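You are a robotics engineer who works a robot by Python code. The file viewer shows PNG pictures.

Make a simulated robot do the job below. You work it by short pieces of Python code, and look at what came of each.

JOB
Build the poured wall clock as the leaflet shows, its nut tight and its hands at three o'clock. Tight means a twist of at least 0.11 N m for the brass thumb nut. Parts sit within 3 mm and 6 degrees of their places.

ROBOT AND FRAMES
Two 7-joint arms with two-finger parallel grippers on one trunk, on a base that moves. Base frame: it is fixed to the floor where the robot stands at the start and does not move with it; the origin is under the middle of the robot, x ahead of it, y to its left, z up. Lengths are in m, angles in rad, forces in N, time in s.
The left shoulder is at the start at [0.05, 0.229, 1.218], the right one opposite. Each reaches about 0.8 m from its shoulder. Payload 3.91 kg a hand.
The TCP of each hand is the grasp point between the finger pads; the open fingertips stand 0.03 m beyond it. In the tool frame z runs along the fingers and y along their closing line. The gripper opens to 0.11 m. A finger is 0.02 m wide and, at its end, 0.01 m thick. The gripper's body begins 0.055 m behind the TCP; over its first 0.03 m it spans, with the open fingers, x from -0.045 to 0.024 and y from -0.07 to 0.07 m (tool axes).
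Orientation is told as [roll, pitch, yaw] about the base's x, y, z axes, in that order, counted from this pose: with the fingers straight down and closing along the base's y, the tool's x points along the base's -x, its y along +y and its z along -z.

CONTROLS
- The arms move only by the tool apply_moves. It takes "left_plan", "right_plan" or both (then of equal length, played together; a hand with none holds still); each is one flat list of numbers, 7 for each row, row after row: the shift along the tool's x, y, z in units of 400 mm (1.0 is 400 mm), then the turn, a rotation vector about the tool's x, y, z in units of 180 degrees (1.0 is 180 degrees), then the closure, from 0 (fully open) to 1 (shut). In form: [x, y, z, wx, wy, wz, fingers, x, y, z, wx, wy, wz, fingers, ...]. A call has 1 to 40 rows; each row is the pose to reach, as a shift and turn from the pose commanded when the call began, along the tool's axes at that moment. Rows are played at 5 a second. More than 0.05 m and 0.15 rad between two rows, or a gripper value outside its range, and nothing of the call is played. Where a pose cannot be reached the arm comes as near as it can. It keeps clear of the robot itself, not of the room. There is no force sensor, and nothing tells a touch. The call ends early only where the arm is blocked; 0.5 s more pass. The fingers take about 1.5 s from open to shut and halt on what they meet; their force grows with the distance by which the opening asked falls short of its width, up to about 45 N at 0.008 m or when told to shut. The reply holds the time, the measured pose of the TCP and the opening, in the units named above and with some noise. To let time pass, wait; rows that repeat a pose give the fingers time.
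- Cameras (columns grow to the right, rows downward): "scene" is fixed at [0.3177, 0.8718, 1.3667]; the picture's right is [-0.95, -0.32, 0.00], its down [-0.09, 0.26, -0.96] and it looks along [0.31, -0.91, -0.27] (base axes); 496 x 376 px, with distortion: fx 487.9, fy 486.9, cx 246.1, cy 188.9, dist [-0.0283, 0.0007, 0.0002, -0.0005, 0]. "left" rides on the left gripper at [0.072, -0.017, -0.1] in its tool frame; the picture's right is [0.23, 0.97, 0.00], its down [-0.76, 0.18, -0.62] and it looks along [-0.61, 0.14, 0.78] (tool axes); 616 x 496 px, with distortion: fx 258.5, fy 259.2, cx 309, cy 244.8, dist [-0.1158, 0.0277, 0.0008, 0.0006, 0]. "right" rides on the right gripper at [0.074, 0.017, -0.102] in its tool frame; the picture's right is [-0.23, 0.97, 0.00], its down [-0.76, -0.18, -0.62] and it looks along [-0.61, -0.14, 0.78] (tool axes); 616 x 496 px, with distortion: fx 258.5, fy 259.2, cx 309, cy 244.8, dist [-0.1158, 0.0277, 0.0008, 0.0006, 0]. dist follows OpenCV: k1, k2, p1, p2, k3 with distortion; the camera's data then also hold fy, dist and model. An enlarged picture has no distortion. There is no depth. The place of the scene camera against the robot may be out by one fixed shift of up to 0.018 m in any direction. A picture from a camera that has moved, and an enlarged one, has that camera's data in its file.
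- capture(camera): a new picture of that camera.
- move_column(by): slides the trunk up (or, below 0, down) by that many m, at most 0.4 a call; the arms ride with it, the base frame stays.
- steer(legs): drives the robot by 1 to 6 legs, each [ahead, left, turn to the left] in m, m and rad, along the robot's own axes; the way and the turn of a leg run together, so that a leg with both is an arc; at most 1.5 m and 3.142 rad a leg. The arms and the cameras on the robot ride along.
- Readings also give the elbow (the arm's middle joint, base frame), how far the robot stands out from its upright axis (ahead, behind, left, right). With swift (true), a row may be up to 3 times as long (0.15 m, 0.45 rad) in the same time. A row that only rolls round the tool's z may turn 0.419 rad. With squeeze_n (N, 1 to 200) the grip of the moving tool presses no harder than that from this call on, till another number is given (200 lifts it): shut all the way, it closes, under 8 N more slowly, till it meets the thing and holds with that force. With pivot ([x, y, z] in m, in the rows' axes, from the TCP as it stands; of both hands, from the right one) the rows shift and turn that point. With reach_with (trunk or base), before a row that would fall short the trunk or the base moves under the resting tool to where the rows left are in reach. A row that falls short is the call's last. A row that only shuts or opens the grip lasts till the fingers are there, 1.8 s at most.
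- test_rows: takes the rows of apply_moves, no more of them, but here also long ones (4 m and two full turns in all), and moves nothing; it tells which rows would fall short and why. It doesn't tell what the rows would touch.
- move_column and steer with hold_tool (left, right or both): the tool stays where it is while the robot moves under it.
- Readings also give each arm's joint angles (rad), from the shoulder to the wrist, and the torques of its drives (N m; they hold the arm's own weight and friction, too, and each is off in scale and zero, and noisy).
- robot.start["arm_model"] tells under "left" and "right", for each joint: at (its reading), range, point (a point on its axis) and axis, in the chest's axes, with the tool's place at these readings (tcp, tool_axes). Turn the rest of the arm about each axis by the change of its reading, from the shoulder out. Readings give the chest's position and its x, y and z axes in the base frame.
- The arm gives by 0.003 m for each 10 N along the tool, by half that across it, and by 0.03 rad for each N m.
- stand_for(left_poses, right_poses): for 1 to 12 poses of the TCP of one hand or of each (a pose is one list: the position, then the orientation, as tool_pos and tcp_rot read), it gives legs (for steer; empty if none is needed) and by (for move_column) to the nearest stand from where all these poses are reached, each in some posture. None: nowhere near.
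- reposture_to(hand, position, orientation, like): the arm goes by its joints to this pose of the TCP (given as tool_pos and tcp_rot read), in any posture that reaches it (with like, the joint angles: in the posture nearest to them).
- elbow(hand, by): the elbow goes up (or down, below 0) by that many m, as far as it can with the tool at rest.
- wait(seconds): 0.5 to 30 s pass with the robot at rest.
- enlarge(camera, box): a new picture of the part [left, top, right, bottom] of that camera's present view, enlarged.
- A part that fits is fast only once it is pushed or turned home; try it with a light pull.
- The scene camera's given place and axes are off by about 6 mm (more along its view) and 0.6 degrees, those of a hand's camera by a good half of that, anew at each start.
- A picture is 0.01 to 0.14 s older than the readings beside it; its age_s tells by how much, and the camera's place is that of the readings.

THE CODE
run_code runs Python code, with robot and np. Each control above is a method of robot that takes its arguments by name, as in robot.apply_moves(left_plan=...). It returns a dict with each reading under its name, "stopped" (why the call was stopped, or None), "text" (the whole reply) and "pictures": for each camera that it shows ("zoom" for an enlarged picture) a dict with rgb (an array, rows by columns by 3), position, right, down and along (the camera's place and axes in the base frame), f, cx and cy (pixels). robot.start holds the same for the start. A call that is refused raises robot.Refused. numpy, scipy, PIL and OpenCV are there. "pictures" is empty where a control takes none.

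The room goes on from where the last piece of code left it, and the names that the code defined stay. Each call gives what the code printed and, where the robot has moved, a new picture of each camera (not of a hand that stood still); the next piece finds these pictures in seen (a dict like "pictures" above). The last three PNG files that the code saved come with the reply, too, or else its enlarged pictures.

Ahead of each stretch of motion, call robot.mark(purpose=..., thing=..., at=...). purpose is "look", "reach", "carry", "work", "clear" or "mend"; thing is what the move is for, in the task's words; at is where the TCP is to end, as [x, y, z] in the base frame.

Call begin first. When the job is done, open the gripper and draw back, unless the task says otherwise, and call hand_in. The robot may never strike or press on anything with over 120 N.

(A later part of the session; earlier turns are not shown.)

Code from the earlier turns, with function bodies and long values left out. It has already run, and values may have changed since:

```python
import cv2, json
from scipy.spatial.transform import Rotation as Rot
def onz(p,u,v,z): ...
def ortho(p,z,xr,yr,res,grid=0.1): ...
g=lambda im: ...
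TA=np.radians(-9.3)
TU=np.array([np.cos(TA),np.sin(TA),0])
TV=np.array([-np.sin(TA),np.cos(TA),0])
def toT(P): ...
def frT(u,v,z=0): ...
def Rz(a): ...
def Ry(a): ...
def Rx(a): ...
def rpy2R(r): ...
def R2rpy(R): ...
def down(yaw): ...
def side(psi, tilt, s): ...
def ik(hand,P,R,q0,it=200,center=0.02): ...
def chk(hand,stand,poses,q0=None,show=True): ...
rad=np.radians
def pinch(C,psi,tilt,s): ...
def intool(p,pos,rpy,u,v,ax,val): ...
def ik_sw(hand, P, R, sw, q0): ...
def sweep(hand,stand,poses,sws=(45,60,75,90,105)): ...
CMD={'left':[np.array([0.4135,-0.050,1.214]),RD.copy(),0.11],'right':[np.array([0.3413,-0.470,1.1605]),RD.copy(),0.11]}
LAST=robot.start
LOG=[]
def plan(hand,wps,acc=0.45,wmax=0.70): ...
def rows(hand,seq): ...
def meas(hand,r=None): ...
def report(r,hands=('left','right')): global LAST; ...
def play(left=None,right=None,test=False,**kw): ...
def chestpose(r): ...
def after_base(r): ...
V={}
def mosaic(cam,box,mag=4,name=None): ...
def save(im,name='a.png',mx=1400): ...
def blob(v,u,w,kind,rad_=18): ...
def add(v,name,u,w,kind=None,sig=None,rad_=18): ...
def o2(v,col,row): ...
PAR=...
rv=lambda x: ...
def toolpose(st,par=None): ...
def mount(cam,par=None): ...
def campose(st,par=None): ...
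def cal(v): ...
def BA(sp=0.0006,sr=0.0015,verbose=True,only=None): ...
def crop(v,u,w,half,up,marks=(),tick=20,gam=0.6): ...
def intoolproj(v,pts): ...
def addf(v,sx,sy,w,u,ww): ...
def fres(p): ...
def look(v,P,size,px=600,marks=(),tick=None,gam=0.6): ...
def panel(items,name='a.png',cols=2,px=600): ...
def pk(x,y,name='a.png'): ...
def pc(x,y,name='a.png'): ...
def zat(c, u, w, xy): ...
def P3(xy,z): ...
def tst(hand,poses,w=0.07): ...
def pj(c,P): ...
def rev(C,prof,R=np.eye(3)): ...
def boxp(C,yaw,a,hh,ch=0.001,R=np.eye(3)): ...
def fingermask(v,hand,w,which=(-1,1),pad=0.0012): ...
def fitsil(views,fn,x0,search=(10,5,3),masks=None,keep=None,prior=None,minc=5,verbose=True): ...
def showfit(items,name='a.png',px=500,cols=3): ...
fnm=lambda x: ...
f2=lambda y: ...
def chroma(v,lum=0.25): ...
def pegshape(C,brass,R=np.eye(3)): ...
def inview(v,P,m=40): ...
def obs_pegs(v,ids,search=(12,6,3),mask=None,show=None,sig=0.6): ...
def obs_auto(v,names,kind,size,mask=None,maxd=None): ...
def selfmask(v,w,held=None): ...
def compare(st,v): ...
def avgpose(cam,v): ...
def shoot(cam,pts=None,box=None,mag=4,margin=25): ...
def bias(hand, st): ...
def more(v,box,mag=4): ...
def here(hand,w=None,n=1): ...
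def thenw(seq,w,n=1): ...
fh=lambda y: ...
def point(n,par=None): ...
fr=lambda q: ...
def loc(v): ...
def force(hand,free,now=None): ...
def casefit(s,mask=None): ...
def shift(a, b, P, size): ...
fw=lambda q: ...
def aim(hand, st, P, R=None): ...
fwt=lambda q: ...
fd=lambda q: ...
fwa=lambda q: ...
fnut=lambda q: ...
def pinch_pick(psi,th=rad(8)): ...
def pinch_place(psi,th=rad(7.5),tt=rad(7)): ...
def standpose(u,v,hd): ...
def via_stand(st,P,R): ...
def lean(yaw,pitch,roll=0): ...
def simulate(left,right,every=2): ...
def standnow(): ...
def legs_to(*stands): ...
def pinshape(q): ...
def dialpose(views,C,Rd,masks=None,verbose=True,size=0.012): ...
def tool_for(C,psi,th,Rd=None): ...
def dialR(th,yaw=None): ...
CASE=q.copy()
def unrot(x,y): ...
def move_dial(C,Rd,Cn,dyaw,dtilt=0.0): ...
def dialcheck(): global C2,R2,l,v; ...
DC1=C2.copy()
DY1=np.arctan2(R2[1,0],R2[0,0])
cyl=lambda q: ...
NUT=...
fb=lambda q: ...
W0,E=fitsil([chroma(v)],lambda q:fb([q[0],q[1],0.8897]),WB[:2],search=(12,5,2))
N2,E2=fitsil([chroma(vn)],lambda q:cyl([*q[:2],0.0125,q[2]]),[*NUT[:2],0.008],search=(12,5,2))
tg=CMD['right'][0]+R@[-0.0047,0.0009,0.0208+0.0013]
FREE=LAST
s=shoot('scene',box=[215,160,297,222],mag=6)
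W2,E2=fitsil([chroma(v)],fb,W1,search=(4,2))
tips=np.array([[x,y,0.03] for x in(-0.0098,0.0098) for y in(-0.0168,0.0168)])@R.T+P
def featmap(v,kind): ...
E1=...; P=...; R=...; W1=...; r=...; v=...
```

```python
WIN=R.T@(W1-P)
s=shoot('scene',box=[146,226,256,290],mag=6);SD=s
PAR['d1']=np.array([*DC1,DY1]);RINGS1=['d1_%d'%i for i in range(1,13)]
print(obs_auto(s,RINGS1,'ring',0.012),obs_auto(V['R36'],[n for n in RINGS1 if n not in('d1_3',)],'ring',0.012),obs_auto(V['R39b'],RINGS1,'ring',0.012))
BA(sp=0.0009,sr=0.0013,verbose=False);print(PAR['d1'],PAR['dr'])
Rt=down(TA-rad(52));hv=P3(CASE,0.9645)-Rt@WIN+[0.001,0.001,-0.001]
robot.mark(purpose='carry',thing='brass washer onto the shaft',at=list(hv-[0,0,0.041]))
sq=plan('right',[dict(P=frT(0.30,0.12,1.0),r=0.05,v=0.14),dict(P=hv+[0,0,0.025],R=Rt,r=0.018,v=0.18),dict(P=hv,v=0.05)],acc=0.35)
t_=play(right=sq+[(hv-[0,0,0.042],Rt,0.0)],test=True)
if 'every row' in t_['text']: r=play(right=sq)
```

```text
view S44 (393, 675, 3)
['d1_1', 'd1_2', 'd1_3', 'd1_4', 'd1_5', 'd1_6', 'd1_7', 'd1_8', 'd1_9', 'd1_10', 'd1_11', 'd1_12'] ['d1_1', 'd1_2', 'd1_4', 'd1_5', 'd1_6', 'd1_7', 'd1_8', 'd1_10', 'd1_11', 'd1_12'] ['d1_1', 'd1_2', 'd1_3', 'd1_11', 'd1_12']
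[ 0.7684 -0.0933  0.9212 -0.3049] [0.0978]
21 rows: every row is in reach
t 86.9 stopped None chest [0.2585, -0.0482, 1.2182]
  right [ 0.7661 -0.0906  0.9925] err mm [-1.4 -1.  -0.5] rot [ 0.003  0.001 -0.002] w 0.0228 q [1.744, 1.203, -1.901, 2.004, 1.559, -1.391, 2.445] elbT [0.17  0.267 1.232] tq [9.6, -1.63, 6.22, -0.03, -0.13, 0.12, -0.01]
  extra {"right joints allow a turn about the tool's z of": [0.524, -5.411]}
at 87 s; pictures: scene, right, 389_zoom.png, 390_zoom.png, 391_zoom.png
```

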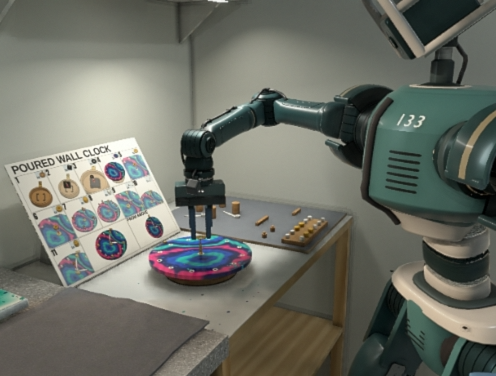

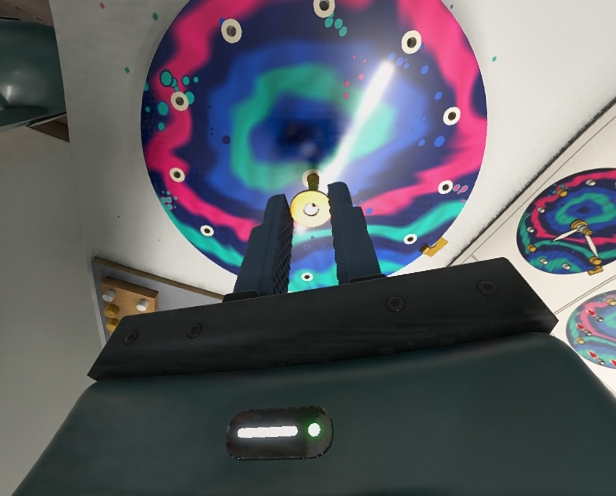

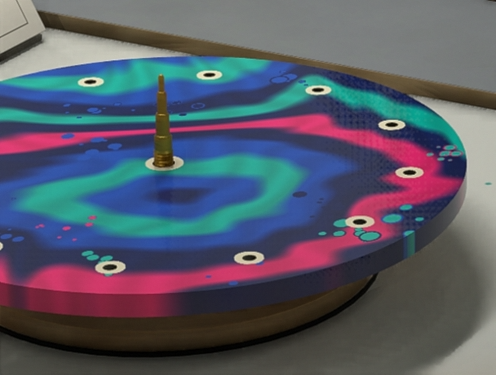

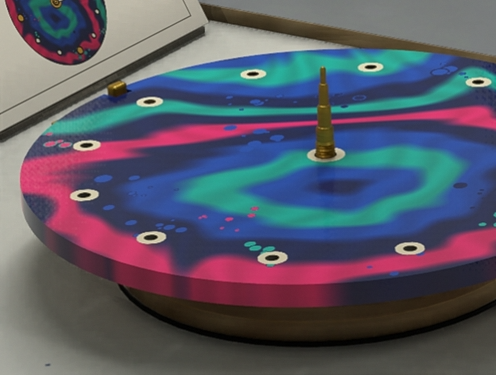

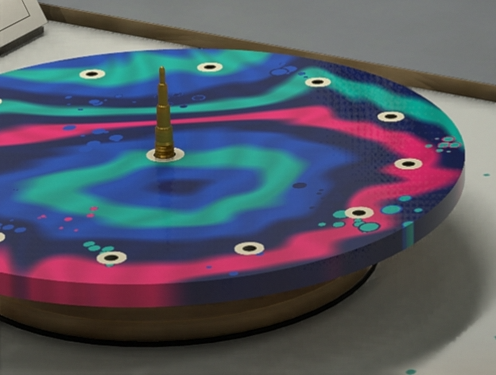

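```python
def ringfit(v,P,rr=0.0056,mask=None):
    # centre of a white ring by its outer edge, as a pixel (free of perspective bias)
    c=cal(v);u,w=pj(c,P)[0];s_=0.012*c['f']/((P-c['position'])@c['along']);b=blob(v,u,w,'ring',int(s_))
    if b is None or np.hypot(b[0]-u,b[1]-w)>0.6*s_: return None
    p0=onz(c,*b,P[2]);y,E=fitsil([v],lambda q:rev([q[0],q[1],P[2]],[(q[2],0)]),[*p0[:2],rr],search=(3,2),masks=[mask],verbose=False,minc=8)
    if len(E[0])<25 or abs(y[2]-rr)>0.0005: return None
    return pj(c,P3(y,P[2]))[0],y[2]
def obs_rings(v,names,mask=None):
    got=[];rs=[]
    for n in names:
        P=point(n)
        if not inview(v,P,15): continue
        u,w=pj(cal(v),P)[0]
        if mask is not None and mask[int(w),int(u)]: continue
        o=ringfit(v,P,mask=mask)
        if o is not None: add(v,n,*o[0],sig=0.35);got.append(n.split('_')[1]);rs.append(o[1])
    print('rings',got,np.round(np.mean(rs),5) if rs else '');return got
v=shoot('right',box=[150,0,480,295],mag=4);s=shoot('scene',box=[160,208,242,270],mag=6);m=selfmask(v,0.0245)
obs_rings(v,RINGS1,m);BA(sp=0.0009,sr=0.0013);P,R=toolpose(v['stop']);compare(v['stop'],v)
W1,E1=fitsil([v,s],fb,P+R@WIN,search=(4,2),masks=[m,fingermask(s,'right',0.0245,pad=0)]);print('in tool',R.T@(W1-P),WIN)
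fs=lambda q:rev([q[0],q[1],0.9212],[(0.0039,0.0003),(0.0039,0.005),(0.0034,0.011)])
q,E=fitsil([v,s],fs,CASE,search=(4,2),keep=lambda j,p,n:(n[:,1]<0.2) if j==0 else (np.abs(n[:,1])<0.5));print('washer-shaft',1000*(W1[:2]-q),1000*((P+R@WIN)[:2]-CASE))
showfit([(v,fb(W1),E1[0]),(v,fs(q),E[0]),(s,fb(W1),E1[1]),(s,fs(q),E[1])],'a.png',cols=2)
```

```text
view R45 (1328, 1554, 3)
view S46 (385, 510, 3)
rings ['2', '4', '5', '6', '7', '9', '10', '11', '12'] 0.00556
m_left [ 6.9 -3.6 -6.9 -0.6 -5.4  1.3] +- [0.3 0.2 0.5 0.9 1.  0.9]
m_right [-1.5 -0.   1.9  3.4 -3.   0.5] +- [0.3 0.1 0.5 0.5 0.5 0.8]
m_scene [ 6.3  1.5 -5.6 -8.4 -8.5  0.5] +- [0.9 1.  0.7 0.3 0.4 0.7]
zt [879.2] +- [0.5]
d0 [ 889.6 -494.3  932.3  551.5] +- [0.4 0.3 0.5 0.8]
dr [97.8] +- [0.1]
rack [ 574.9 -301.3  911.3 -146.2   34.    40. ] +- [0.3 0.3 0.5 0.8 0.  0. ]
pad [ 9.8  0.6 29.9] +- [0.1 0.2 0.3]
br [ 766.6  -93.7  898.1 -304.1   62.1] +- [0.3 0.3 0.5 2.2 0.1]
d1 [ 768.4  -93.3  921.1 -304.8] +- [0.3 0.3 0.5 0.8]
L0 n 34 rms sig 0.50 mm 0.13 [-0.3  0.5  0.5 -0.2 -0.3  0.2]
L2 n 12 rms sig 0.19 mm 0.04 [-0.3 -0.  -0.1 -0.3  0.1  0.7]
L24 n 10 rms sig 0.46 mm 0.08 [-0.9 -0.7 -0.  -0.5  0.7  0.3]
R0 n 11 rms sig 0.30 mm 0.06 [ 0.2  0.4 -0.6  0.1 -0.1  0.1]
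R1 n 34 rms sig 0.80 mm 0.15 [-0.3 -0.3  0.2  0.4  0.4  0. ]
R11 n 4 rms sig 0.16 mm 0.01 [ 0.2 -0.7 -0.1 -0.1  0.1  0.3]
R15 n 7 rms sig 0.93 mm 0.08 [ 0.7 -0.3  0.3 -1.1  0.7 -0.8]
R17 n 8 rms sig 0.24 mm 0.02 [0.1 0.3 0.2 0.3 0.4 0.1]
R19 n 6 rms sig 0.16 mm 0.02 [ 0.1 -0.2  0.1  0.1  0.3  0.1]
R23 n 17 rms sig 0.64 mm 0.09 [-0.3 -0.1 -0.1 -0.1 -1.1 -0.3]
R3 n 15 rms sig 1.03 mm 0.11 [ 0.5  0.3  0.1  0.5 -1.1  0.5]
R30 n 15 rms sig 0.30 mm 0.04 [-0.  -0.1 -0.2 -0.4 -0.5  0.2]
R32 n 11 rms sig 0.32 mm 0.03 [ 0.1 -0.3 -0.1 -0.6 -0.3 -0.4]
R34 n 9 rms sig 0.33 mm 0.04 [ 0.1 -0.2 -0.2 -0.3 -0.2 -0.3]
R36 n 19 rms sig 0.39 mm 0.06 [ 0.  -0.2 -0.3 -0.2 -0.5 -0.3]
R39 n 6 rms sig 0.58 mm 0.08 [-0.3  0.1 -0.1  0.4  0.4 -0.3]
R45 n 9 rms sig 1.48 mm 0.08 [-0.3 -0.1 -0.   0.3 -1.1 -0.6]
R5 n 13 rms sig 0.75 mm 0.08 [ 0.3  0.4  0.1  0.2 -0.  -0.3]
R6 n 7 rms sig 0.40 mm 0.05 [ 0.3  0.7  0.3 -0.5 -0.1  1.3]
R8 n 5 rms sig 0.08 mm 0.01 [0.2 0.4 0.  0.2 0.  0.2]
S n 57 rms sig 0.45 mm 0.09 [0. 0. 0. 0. 0. 0.]
bad []
R45 reading  [0.3 0.1 0. ] [-0.3  1.1  0.6]
R45 cmd      [2.1 1.9 1.8] [-2.7 -0.4  3.1]
R45 cam      [ 0.3  0.4 -0.4] [0.3 0.5 0.9]
R45 fk       [ 0.  -1.  -0.8] [-1.1  1.8 -0.1]
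fit [ 0.7671 -0.0948  0.9615] n [160, 87] mad px 0.30
in tool [-0.0038 -0.0001  0.0297] [-0.0038  0.      0.0295]
fit [ 0.7686 -0.0937] n [88, 38] mad px 0.41
washer-shaft [-1.5203 -1.061 ] [-1.1447 -0.8012]
at 87 s; pictures: a.png
```

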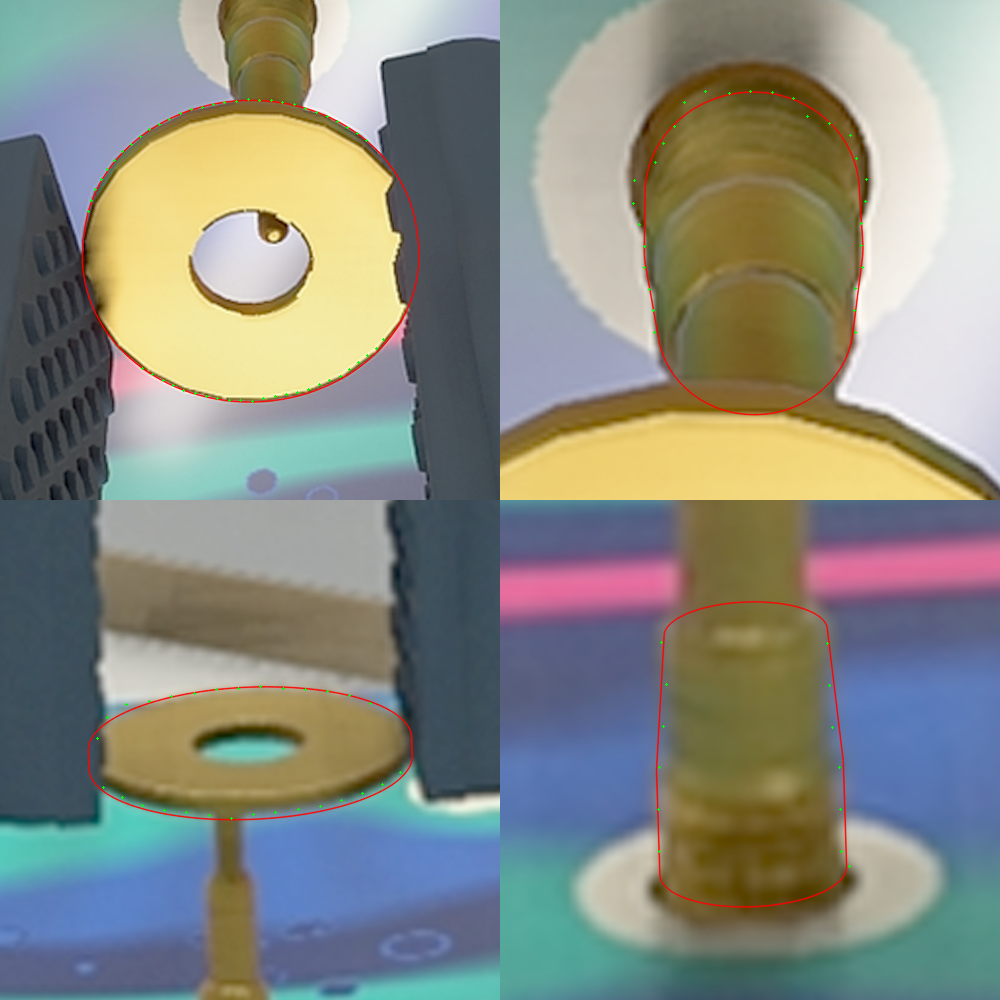

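```python
CASE=np.array([0.7685,-0.0937]);WIN=R.T@(W1-P)
d=np.r_[CASE-W1[:2],0.9305-W1[2]];tg=CMD['right'][0]+d
r=play(right=plan('right',[dict(P=tg-[0,0,d[2]*0.75],v=0.04,r=0.004),dict(P=tg,v=0.04)]))
v=shoot('right',box=[110,40,510,295],mag=4);s=shoot('scene',box=[160,208,242,270],mag=6);m=selfmask(v,0.0245)
obs_rings(v,RINGS1,m);loc(v);P,R=toolpose(v['stop'])
W1,E1=fitsil([v,s],fb,P+R@WIN,search=(4,2),masks=[m,fingermask(s,'right',0.0245,pad=0)]);print('in tool',R.T@(W1-P),'off',1000*(W1[:2]-CASE))
showfit([(v,fb(W1),E1[0]),(s,fb(W1),E1[1])],'a.png',px=600)
```

```text
t 88.3 stopped None chest [0.2583, -0.0493, 1.2186]
  right [ 0.7676 -0.0893  0.9635] err mm [-1.3 -0.8  1.5] rot [ 0.001  0.    -0.002] w 0.0229 q [1.677, 1.18, -1.918, 1.972, 1.511, -1.325, 2.445] elbT [0.171 0.272 1.226] tq [9.06, -1.49, 5.99, -0.38, -0.31, 0.39, -0.05]
  extra {"right joints allow a turn about the tool's z of": [0.524, -5.411]}
view R47 (1153, 1830, 3)
view S48 (385, 510, 3)
rings ['4', '5', '6', '10', '11'] 0.00558
pose corr [-0.3  0.7 -0.3 -0.7 -0.5 -0.2]
fit [ 0.7694 -0.0924  0.9347] n [159, 86] mad px 0.32
in tool [-0.0032  0.0001  0.0281] off [0.8616 1.3257]
at 88 s; pictures: scene, right, a.png
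```

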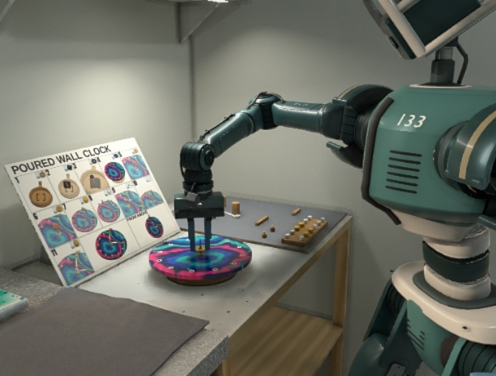

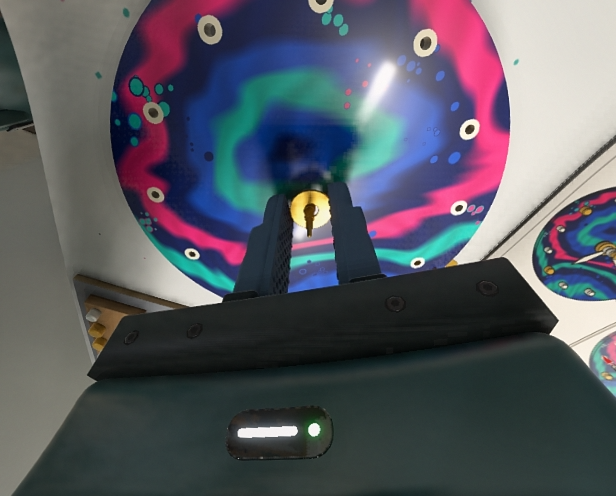

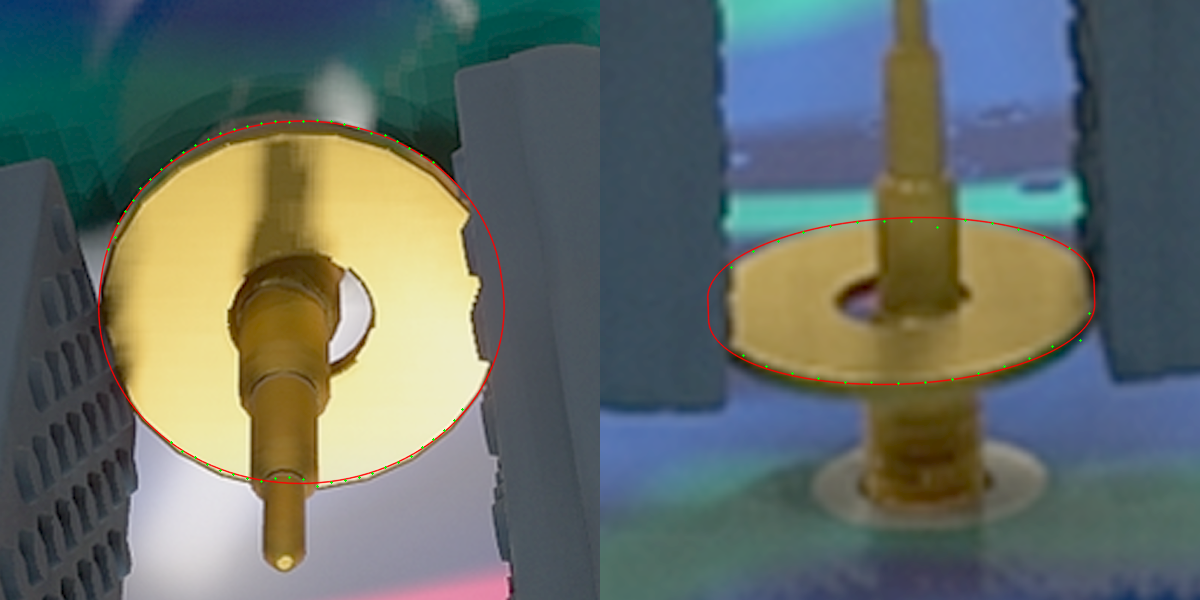

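```python
WIN=R.T@(W1-P);P0=CMD['right'][0].copy();dd=np.array([-0.0007,-0.0012,0])
r=play(right=plan('right',[dict(P=P0+dd+[0,0,0.001],v=0.01,r=0),dict(P=P0+dd-[0,0,0.003],v=0.01)]));print(force('right',LOG[-3]))
def washercheck(show=True):
    global v,s,P,R,W1
    v=shoot('right',box=[110,40,510,295],mag=4);s=shoot('scene',box=[160,208,242,270],mag=6);m=selfmask(v,0.0245)
    obs_rings(v,RINGS1,m);loc(v);P,R=toolpose(v['stop'])
    W1,E1=fitsil([v,s],fb,P+R@WIN,search=(4,2),masks=[m,fingermask(s,'right',0.0245,pad=0)]);print('in tool',R.T@(W1-P),'off',1000*(W1[:2]-CASE),'cmd-true',1000*(CMD['right'][0]-P))
    showfit([(v,fb(W1),E1[0]),(s,fb(W1),E1[1])],'a.png',px=600)
washercheck()
```

```text
t 89.4 stopped None chest [0.2579, -0.0474, 1.2192]
  right [ 0.7666 -0.0925  0.9606] err mm [-1.6 -2.8  1.6] rot [ 0.005  0.002 -0.003] w 0.0228 q [1.67, 1.187, -1.922, 1.979, 1.503, -1.314, 2.447] elbT [0.169 0.268 1.225] tq [9.31, -0.24, 6.02, 0.54, -0.15, -0.07, -0.01]
  extra {"right joints allow a turn about the tool's z of": [0.524, -5.411]}
(array([ 2.1,  3.2, -0.8]), array([-0.4 ,  0.34, -0.  ]))
view R49 (1153, 1830, 3)
view S50 (385, 510, 3)
rings ['4', '5', '6', '10', '11'] 0.00559
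pose corr [ 0.8  1.  -0.7 -1.4 -1.  -0.8]
fit [ 0.7689 -0.0939  0.9312] n [156, 84] mad px 0.25
in tool [-0.003   0.0002  0.0278] off [ 0.4429 -0.164 ] cmd-true [ 0.8402  1.7133 -0.0394]
at 89 s; pictures: scene, right, a.png
```

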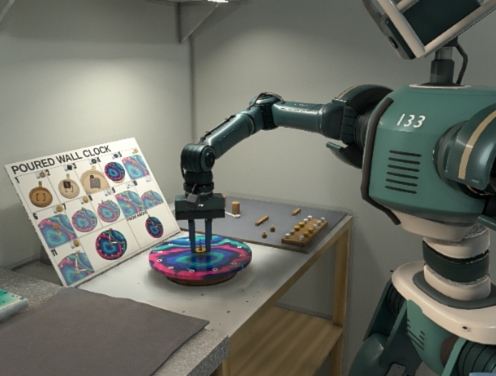

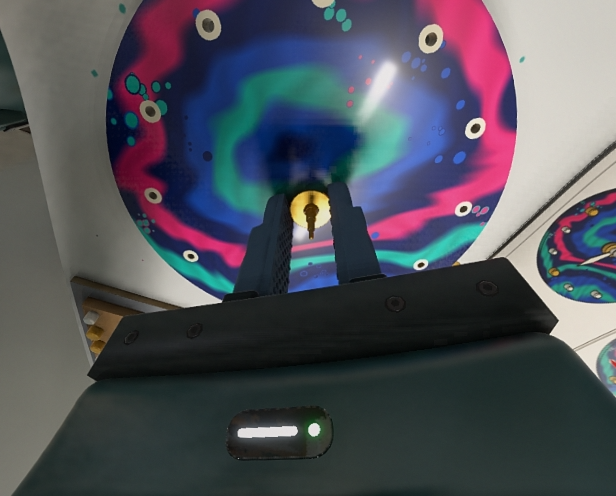

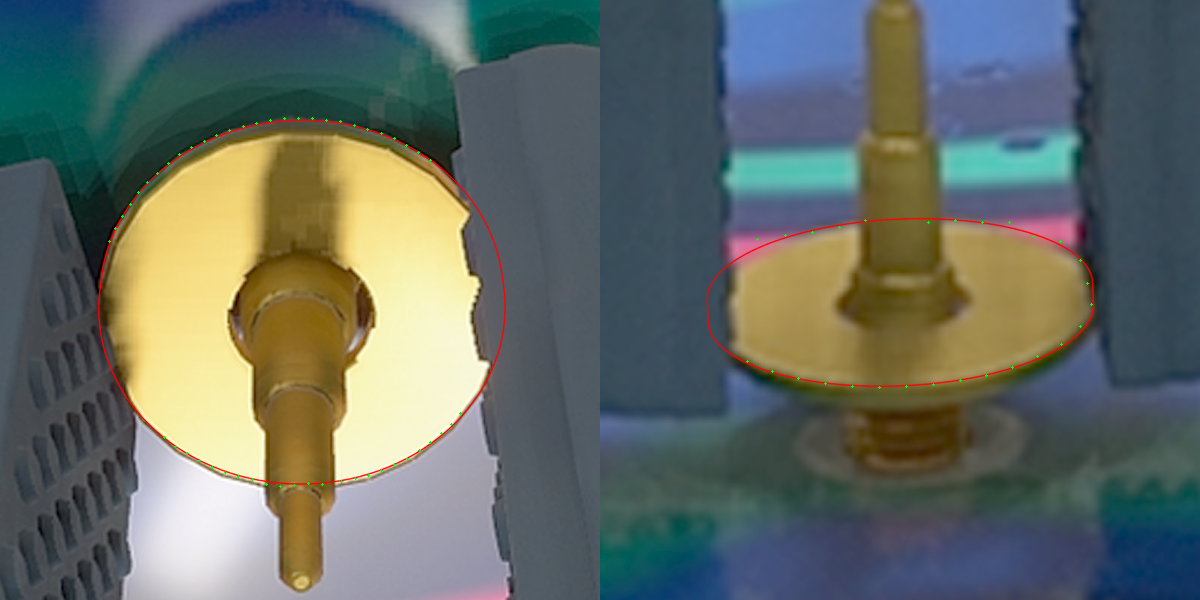

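```python
FREE=LAST;WIN=R.T@(W1-P)
r=play(right=plan('right',[dict(P=CMD['right'][0]+[-0.0003,0.0001,-0.0079],v=0.012)]));print(force('right',FREE))
washercheck()
```

```text
t 90.5 stopped None chest [0.2579, -0.0472, 1.2193]
  right [ 0.7654 -0.0909  0.9521] err mm [-2.5 -1.3  1. ] rot [ 0.005  0.002 -0.003] w 0.0229 q [1.653, 1.183, -1.925, 1.977, 1.489, -1.299, 2.452] elbT [0.172 0.27  1.221] tq [8.8, -0.56, 5.29, 0.56, 0.06, -0.26, 0.0]
  extra {"right joints allow a turn about the tool's z of": [0.524, -5.411]}
(array([ 0.4, -0.1,  1.3]), array([ 0.16, -0.16,  0.01]))
view R51 (1153, 1830, 3)
view S52 (385, 510, 3)
rings ['4', '5', '6', '10', '11'] 0.00557
pose corr [ 0.8 -0.3 -0.  -1.6 -0.8  0.3]
fit [ 0.7685 -0.0936  0.9238] n [151, 86] mad px 0.61
in tool [-0.0033  0.0006  0.0281] off [-0.003   0.0866] cmd-true [ 1.543   1.4421 -0.8943]
at 91 s; pictures: scene, right, a.png
```

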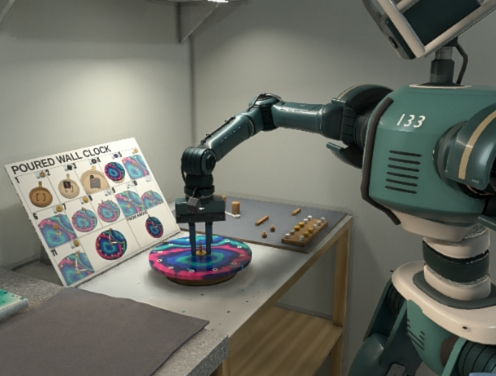

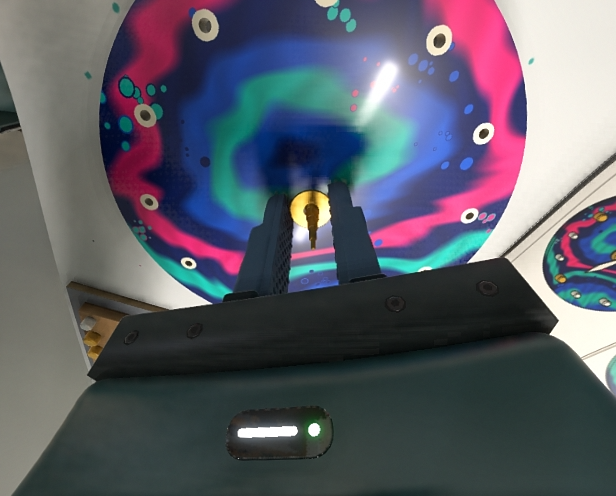

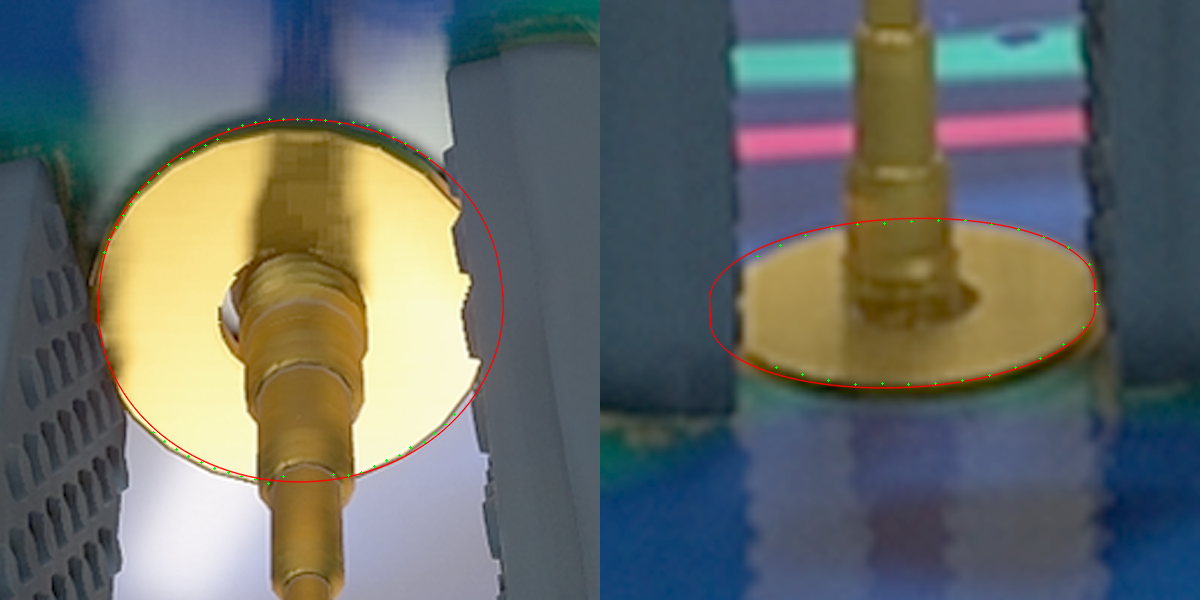

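```python
robot.mark(purpose='clear',thing='brass washer',at=list(CMD['right'][0]+[0,0,0.045]))
r=play(right=here('right',0.034))
NUT[:2]=N2[:2];LAM=rad(35);RN=lean(TA-rad(42),LAM);NIN=np.array([0.007,0,0.0284])
gp=P3(NUT,0.8922)-RN@NIN;hv=gp+[0,0,0.022]
P0=CMD['right'][0].copy()
robot.mark(purpose='reach',thing='brass thumb nut',at=list(gp))
sq=plan('right',[dict(P=P0+[0,0,0.062],r=0.018,v=0.12),dict(P=hv+[0,0,0.055]-0.03*TU+0.04*TV,R=RN,w=0.037,r=0.04,v=0.2),dict(P=hv+[0,0,0.02],r=0.012,v=0.1),dict(P=hv,v=0.05)])
t_=play(right=sq+[(gp,RN,0.037)],test=True)
if 'every row' in t_['text']:
    r=play(right=sq)
    v=shoot('right',box=[220,110,400,270],mag=6);s=shoot('scene',box=[160,208,242,270],mag=6);save(g(v['rgb']),'a.png');panel([(s,P3(CASE,0.935),0.06)],'b.png',cols=1)
```

```text
t 91.1 stopped None chest [0.2578, -0.0474, 1.2193]
  right [ 0.7654 -0.0905  0.952 ] err mm [-2.5 -0.9  0.9] rot [-0.004 -0.003 -0.005] w 0.0336 q [1.655, 1.176, -1.927, 1.976, 1.485, -1.306, 2.459] elbT [0.174 0.276 1.221] tq [8.51, -0.79, 5.2, 0.43, 0.02, -0.05, -0.03]
  extra {"right joints allow a turn about the tool's z of": [0.524, -5.411]}
23 rows: every row is in reach
t 96.0 stopped None chest [0.2581, -0.0473, 1.2192]
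  right [ 0.9392 -0.6412  0.9426] err mm [-2.3 -2.1  1.1] rot [-0.001  0.001  0.004] w 0.0362 q [1.634, 1.581, -2.199, 0.812, 1.456, -0.724, 0.939] elbT [0.101 0.167 1.207] tq [4.18, -0.79, 4.57, -2.01, -0.41, 0.26, 0.04]
  extra {"right joints allow a turn about the tool's z of": [1.92, -3.84]}
view R53 (1006, 1145, 3)
view S54 (385, 510, 3)
at 96 s; pictures: scene, right, a.png, b.png
```

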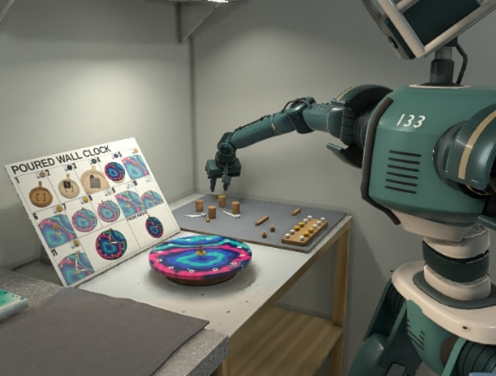

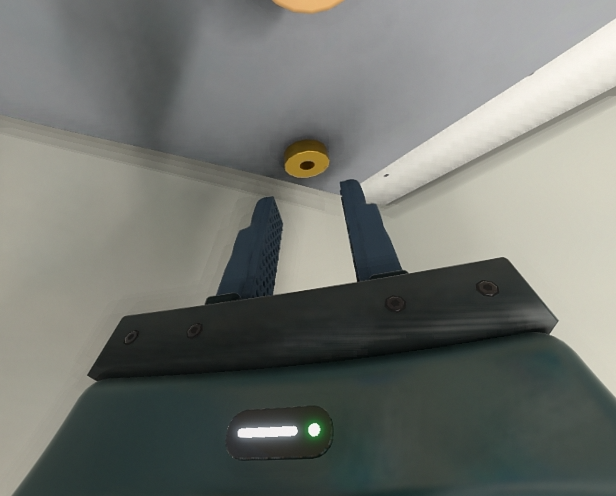

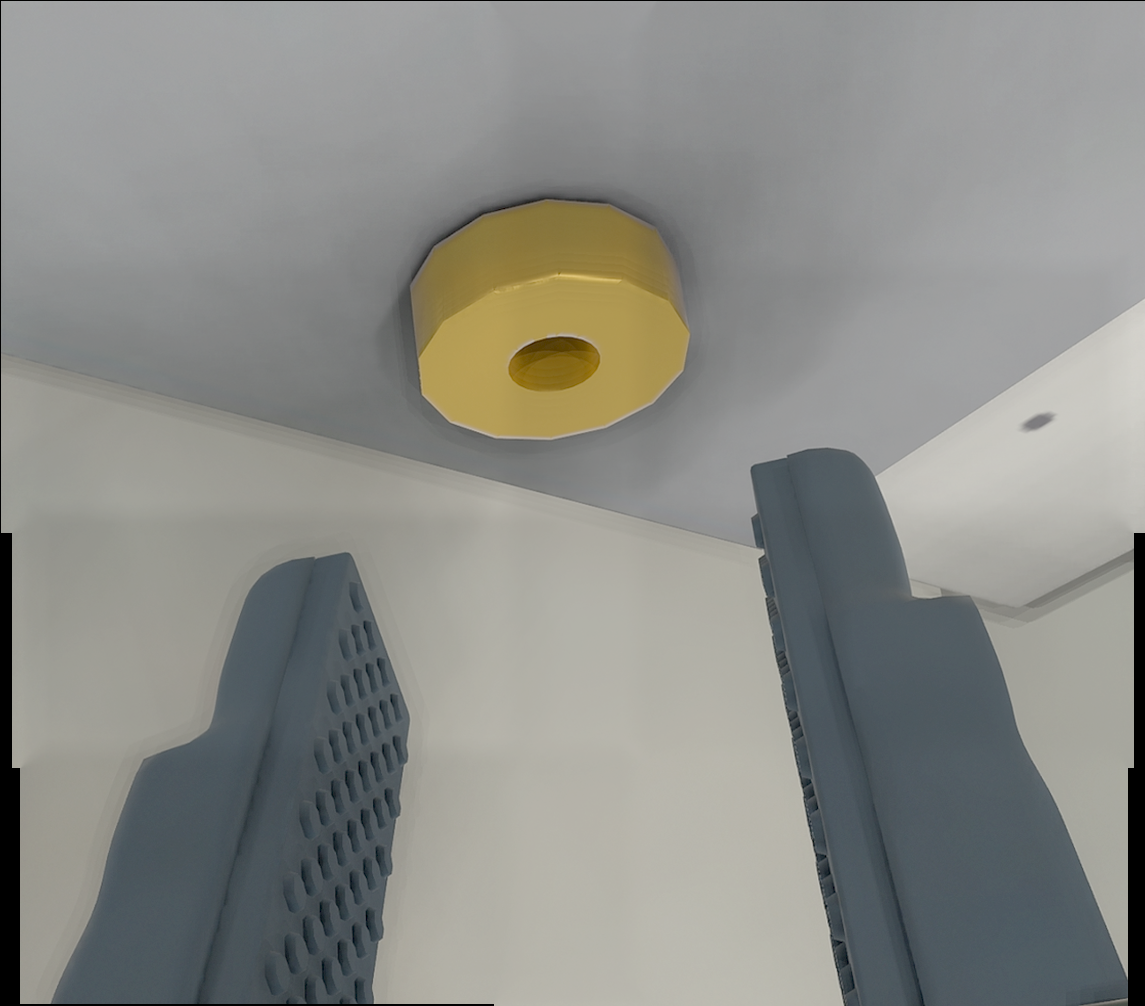

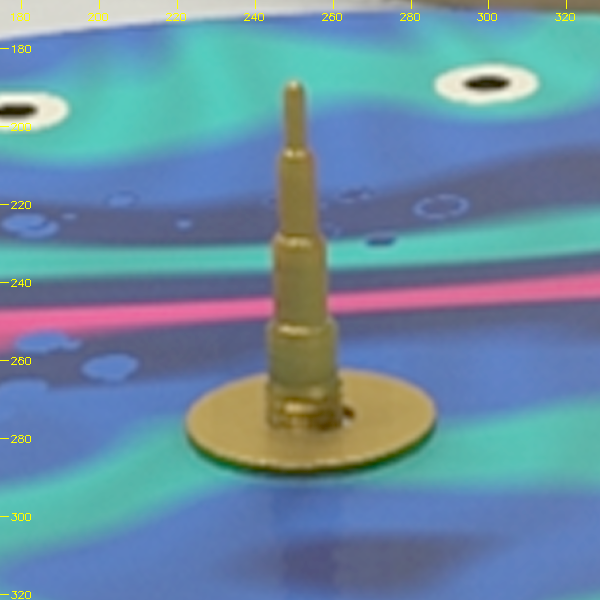

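```python
A12=np.arange(12)*np.pi/6
def nutshape(C,yaw,rn=0.013,hn=0.008,R=np.eye(3)): return np.vstack([np.stack([rn*np.cos(A12+yaw),rn*np.sin(A12+yaw),np.full(12,z_)],1) for z_ in(-hn/2,hn/2)])@R.T+np.array(C)
P,R=toolpose(v['stop']);best=None
for y0 in(0,0.17,0.35):
    q,E=fitsil([featmap(v,'brass')],lambda q:nutshape(q[:3],q[3],0.013,q[4]),[*NUT[:2],0.8922,y0,0.008],search=(15,6,3))
q2,E2=fitsil([featmap(v,'brass')],lambda q:nutshape([q[0],q[1],0.8882+q[4]/2],q[2],q[3],q[4]),[*q[:2],q[3],0.013,q[4]],search=(6,3))
showfit([(v,nutshape(q[:3],q[3],0.013,q[4]),E[0])],'a.png',px=600)
print('rel',q[:3]-P,'wanted',RN@NIN,'flat normal vs closing axis',(np.degrees(q[3]+np.pi/12-np.arctan2(R[1,1],R[0,1]))+15)%30-15,np.degrees(Rot.from_matrix(R@RN.T).as_rotvec()))
print('hole',np.linalg.norm(onz(cal(v),509,368,q[2]+0.004)-onz(cal(v),600,358,q[2]+0.004)))
```

```text
fit [ 0.9492 -0.6494  0.8915 -0.0017  0.0081] n [258] mad px 0.64
fit [ 0.9494 -0.6496  0.8913  0.0128  0.0081] n [249] mad px 0.49
fit [ 0.9497 -0.6503  0.8907  0.5251  0.0082] n [255] mad px 0.53
fit [ 0.9489 -0.6491  0.5255  0.013   0.0078] n [181] mad px 0.39
rel [ 0.0101 -0.009  -0.0519] wanted [ 0.0066 -0.0082 -0.0273] flat normal vs closing axis 6.200167971549199 [-0.0068  0.0295  0.1839]
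hole 0.008923693548404726
at 96 s; pictures: a.png
```

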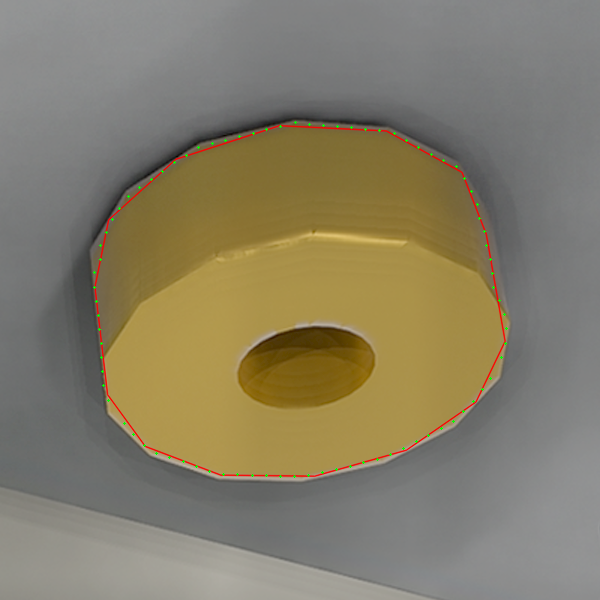

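```python
q,E=fitsil([v],lambda q:nutshape(q[:3],q[3],0.013,q[4]),[0.9484,-0.6482,0.8922,0.06,0.008],search=(6,4,3))
showfit([(v,nutshape(q[:3],q[3],0.013,q[4]),E[0])],'a.png',px=600)
rel=q[:3]-P;print('rel',rel,'flat vs axis',(np.degrees(q[3]+np.pi/12-np.arctan2(R[1,1],R[0,1]))+15)%30-15)
if abs(rel[2]+0.0504)<0.0015:
    d=rel-RN@NIN;d[2]=(rel[2]-0.0504)/2-(RN@NIN)[2];tg=CMD['right'][0]+d;FREE=LAST;print(d)
    r=play(right=thenw(plan('right',[dict(P=tg-[0,0,d[2]*0.5],v=0.04,r=0.005),dict(P=tg,v=0.03)]),0.0),squeeze_n=25);print(force('right',FREE))
    if 0.022<r['right_grip_width']<0.027:
        robot.mark(purpose='carry',thing='brass thumb nut onto the shaft',at=list(P3(CASE,0.958)))
        r=play(right=plan('right',[dict(P=tg+[0,0,0.015],v=0.04,r=0.008),dict(P=tg+[0,0,0.045]+0.01*TV-0.008*TU,v=0.08)]))
        v=shoot('right',box=[262,150,364,232],mag=6);save(g(v['rgb']),'b.png')
```

```text
fit [ 0.9476 -0.647   0.8935  0.1658  0.008 ] n [260] mad px 0.69
rel [ 0.008  -0.0058 -0.0491] flat vs axis -14.383141794573882
[ 0.0014  0.0025 -0.0225]
t 98.1 stopped None chest [0.258, -0.0474, 1.2192]
  right [ 0.9414 -0.6396  0.9189] err mm [-1.5 -3.  -0.1] rot [-0.    -0.     0.002] w 0.0243 q [1.531, 1.517, -2.264, 0.761, 1.593, -0.632, 0.949] elbT [0.115 0.18  1.207] tq [4.38, 0.75, 3.58, -2.74, -0.38, 0.3, 0.05]
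  extra {"right joints allow a turn about the tool's z of": [1.92, -3.84]}
(array([-0.8,  3.8,  2.4]), array([-0.31,  0.09, -0.15]))
t 99.6 stopped None chest [0.258, -0.0474, 1.2192]
  right [ 0.9356 -0.6272  0.9663] err mm [-1.  -1.8  2.3] rot [-0.    -0.     0.002] w 0.0243 q [1.684, 1.67, -2.053, 0.962, 1.248, -0.859, 1.005] elbT [0.09  0.151 1.209] tq [3.14, -1.42, 5.35, -0.91, -0.55, 0.34, 0.03]
  extra {"right joints allow a turn about the tool's z of": [1.92, -4.014]}
view R55 (517, 637, 3)
at 100 s; pictures: scene, right, a.png, b.png
```

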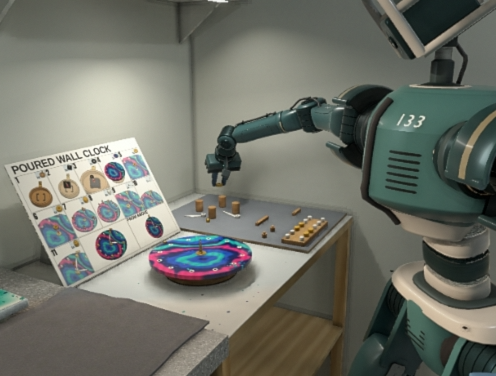

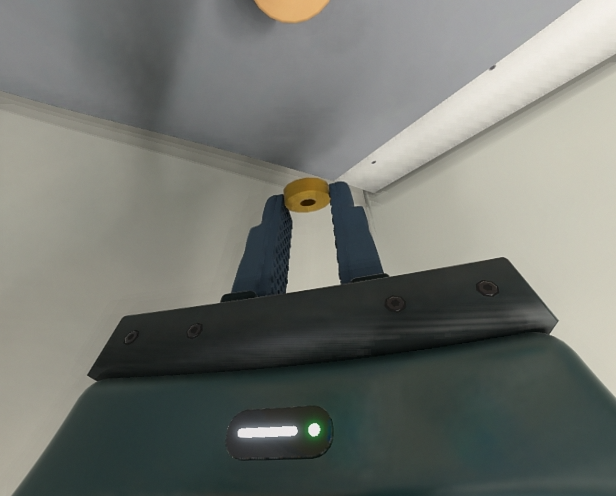

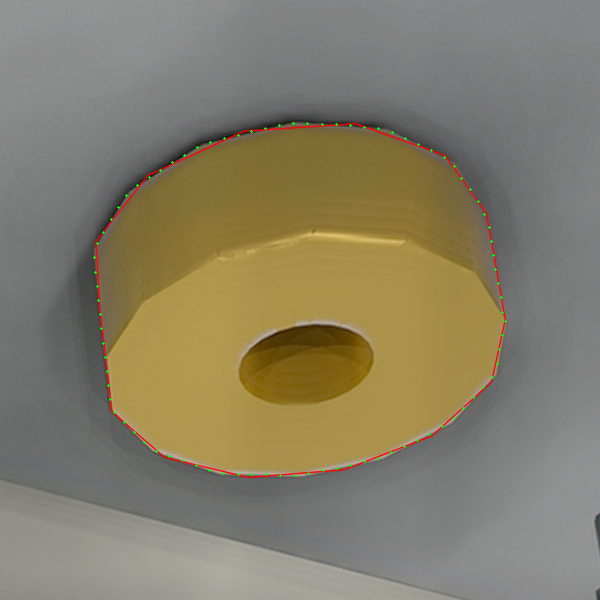

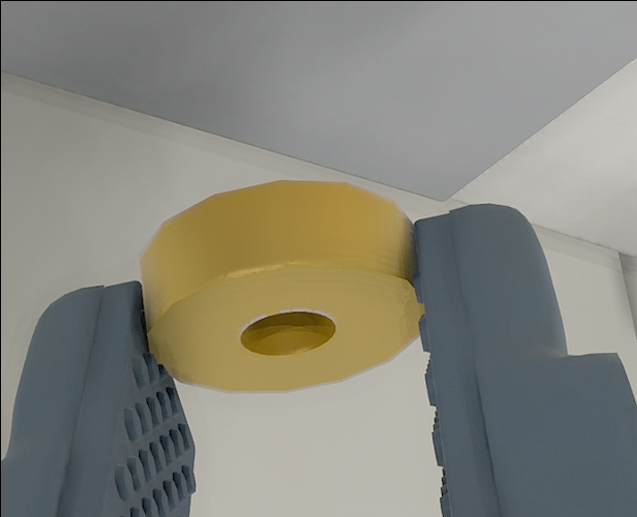

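```python
P,R=toolpose(v['stop']);RNI=RN.T
def nutin(q,P,R,prof=((0.0127,0.004),(0.0127,-0.004))): return rev(P+R@[q[0],q[1],q[2]],prof,R@Ry(q[3])@RNI)
m=selfmask(v,0.025)
qn,E=fitsil([v],lambda q:nutin(q,P,R),[0.007,0,0.0284,0],search=(12,6,3),masks=[m],prior=[1e-3,1e-4,2e-4,0.03])
qh,Eh=fitsil([v],lambda q:nutin([q[0],qn[1],qn[2],q[1]],P,R,((q[2],0.004),)),[qn[0],qn[3],0.0043],search=(4,2))
showfit([(v,nutin(qn,P,R),E[0]),(v,nutin([qh[0],qn[1],qn[2],qh[1]],P,R,((qh[2],0.004),)),Eh[0])],'a.png',px=600)
print(np.degrees(qn[3]),np.degrees(qh[1]))
```

```text
fit [0.0098 0.0016 0.0212 0.0616] n [159] mad px 0.62
fit [0.0099 0.0067 0.0041] n [132] mad px 0.82
3.52895227340698 0.3859667533069117
at 100 s; pictures: a.png
```

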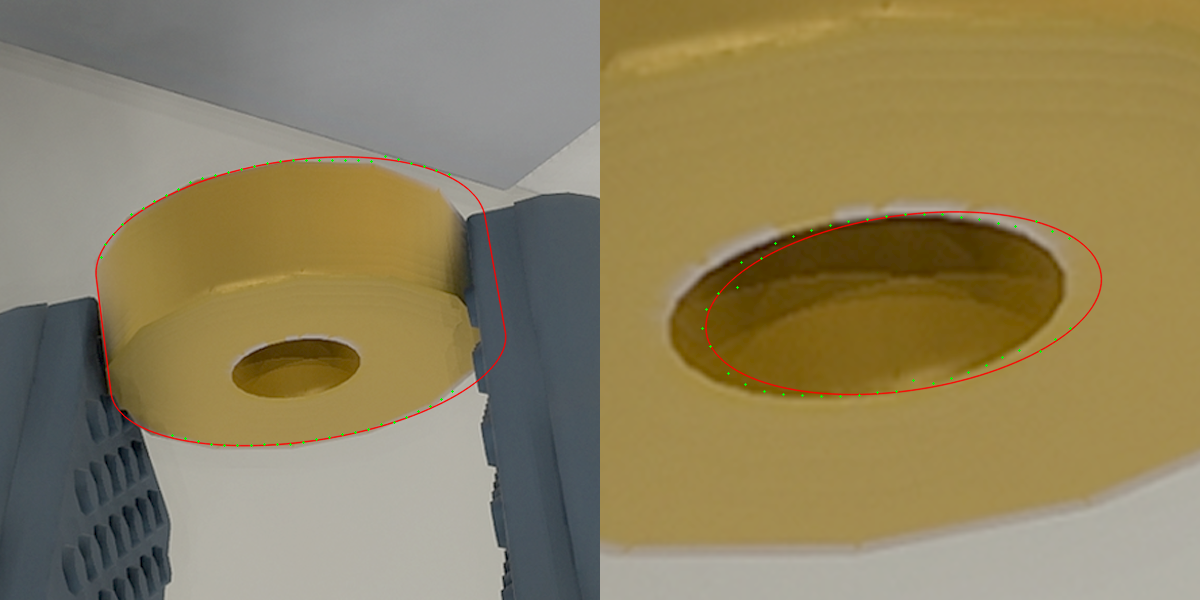

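```python
qh,Eh=fitsil([v],lambda q:nutin([q[0],0,q[1],q[2]],P,R,((q[3],0.004),)),[0.007,0.0284,0,0.0042],search=(8,4,2));print(np.degrees(qh[2]))
RN2=lean(TA+rad(110),LAM);hv=P3(CASE,0.958+0.006+0.004)-RN2@NIN+[0.0015,0.0015,0]
P0=CMD['right'][0].copy();a=P0*0.8+hv*0.2;a[2]=1.01;b_=hv+[0,0,0.028]
sq=plan('right',[dict(P=a,R=lean(TA-rad(15),LAM),r=0.05,v=0.15),dict(P=(a+b_)/2-0.01*TU,R=lean(TA+rad(47),LAM),r=0.1),dict(P=b_,R=RN2,r=0.018),dict(P=hv,v=0.05)])
t_=play(right=sq+[(hv-[0,0,0.038],RN2,0.0)],test=True)
if 'every row' in t_['text']:
    r=play(right=sq)
    v=shoot('right',box=[150,20,480,240],mag=4);s=shoot('scene',box=[160,208,242,270],mag=6);save(g(v['rgb']),'a.png');panel([(s,P3(CASE,0.95),0.08)],'b.png',cols=1,px=700)
```

```text
fit [0.0065 0.0275 0.0016 0.0043] n [149] mad px 0.08
0.08888140228352624
25 rows: every row is in reach
t 104.8 stopped None chest [0.2584, -0.048, 1.2158]
  right [ 0.7699 -0.1048  0.9961] err mm [-2.1 -2.2  0.8] rot [0.005 0.003 0.001] w 0.0237 q [1.606, 1.532, -1.822, 1.969, 1.981, -0.951, -0.939] elbT [0.114 0.18  1.212] tq [6.49, -0.69, 6.55, 0.53, 0.2, 0.39, 0.04]
  extra {"right joints allow a turn about the tool's z of": [3.84, -1.92]}
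view R56 (1000, 1533, 3)
view S57 (385, 510, 3)
at 105 s; pictures: scene, right, a.png, b.png
```

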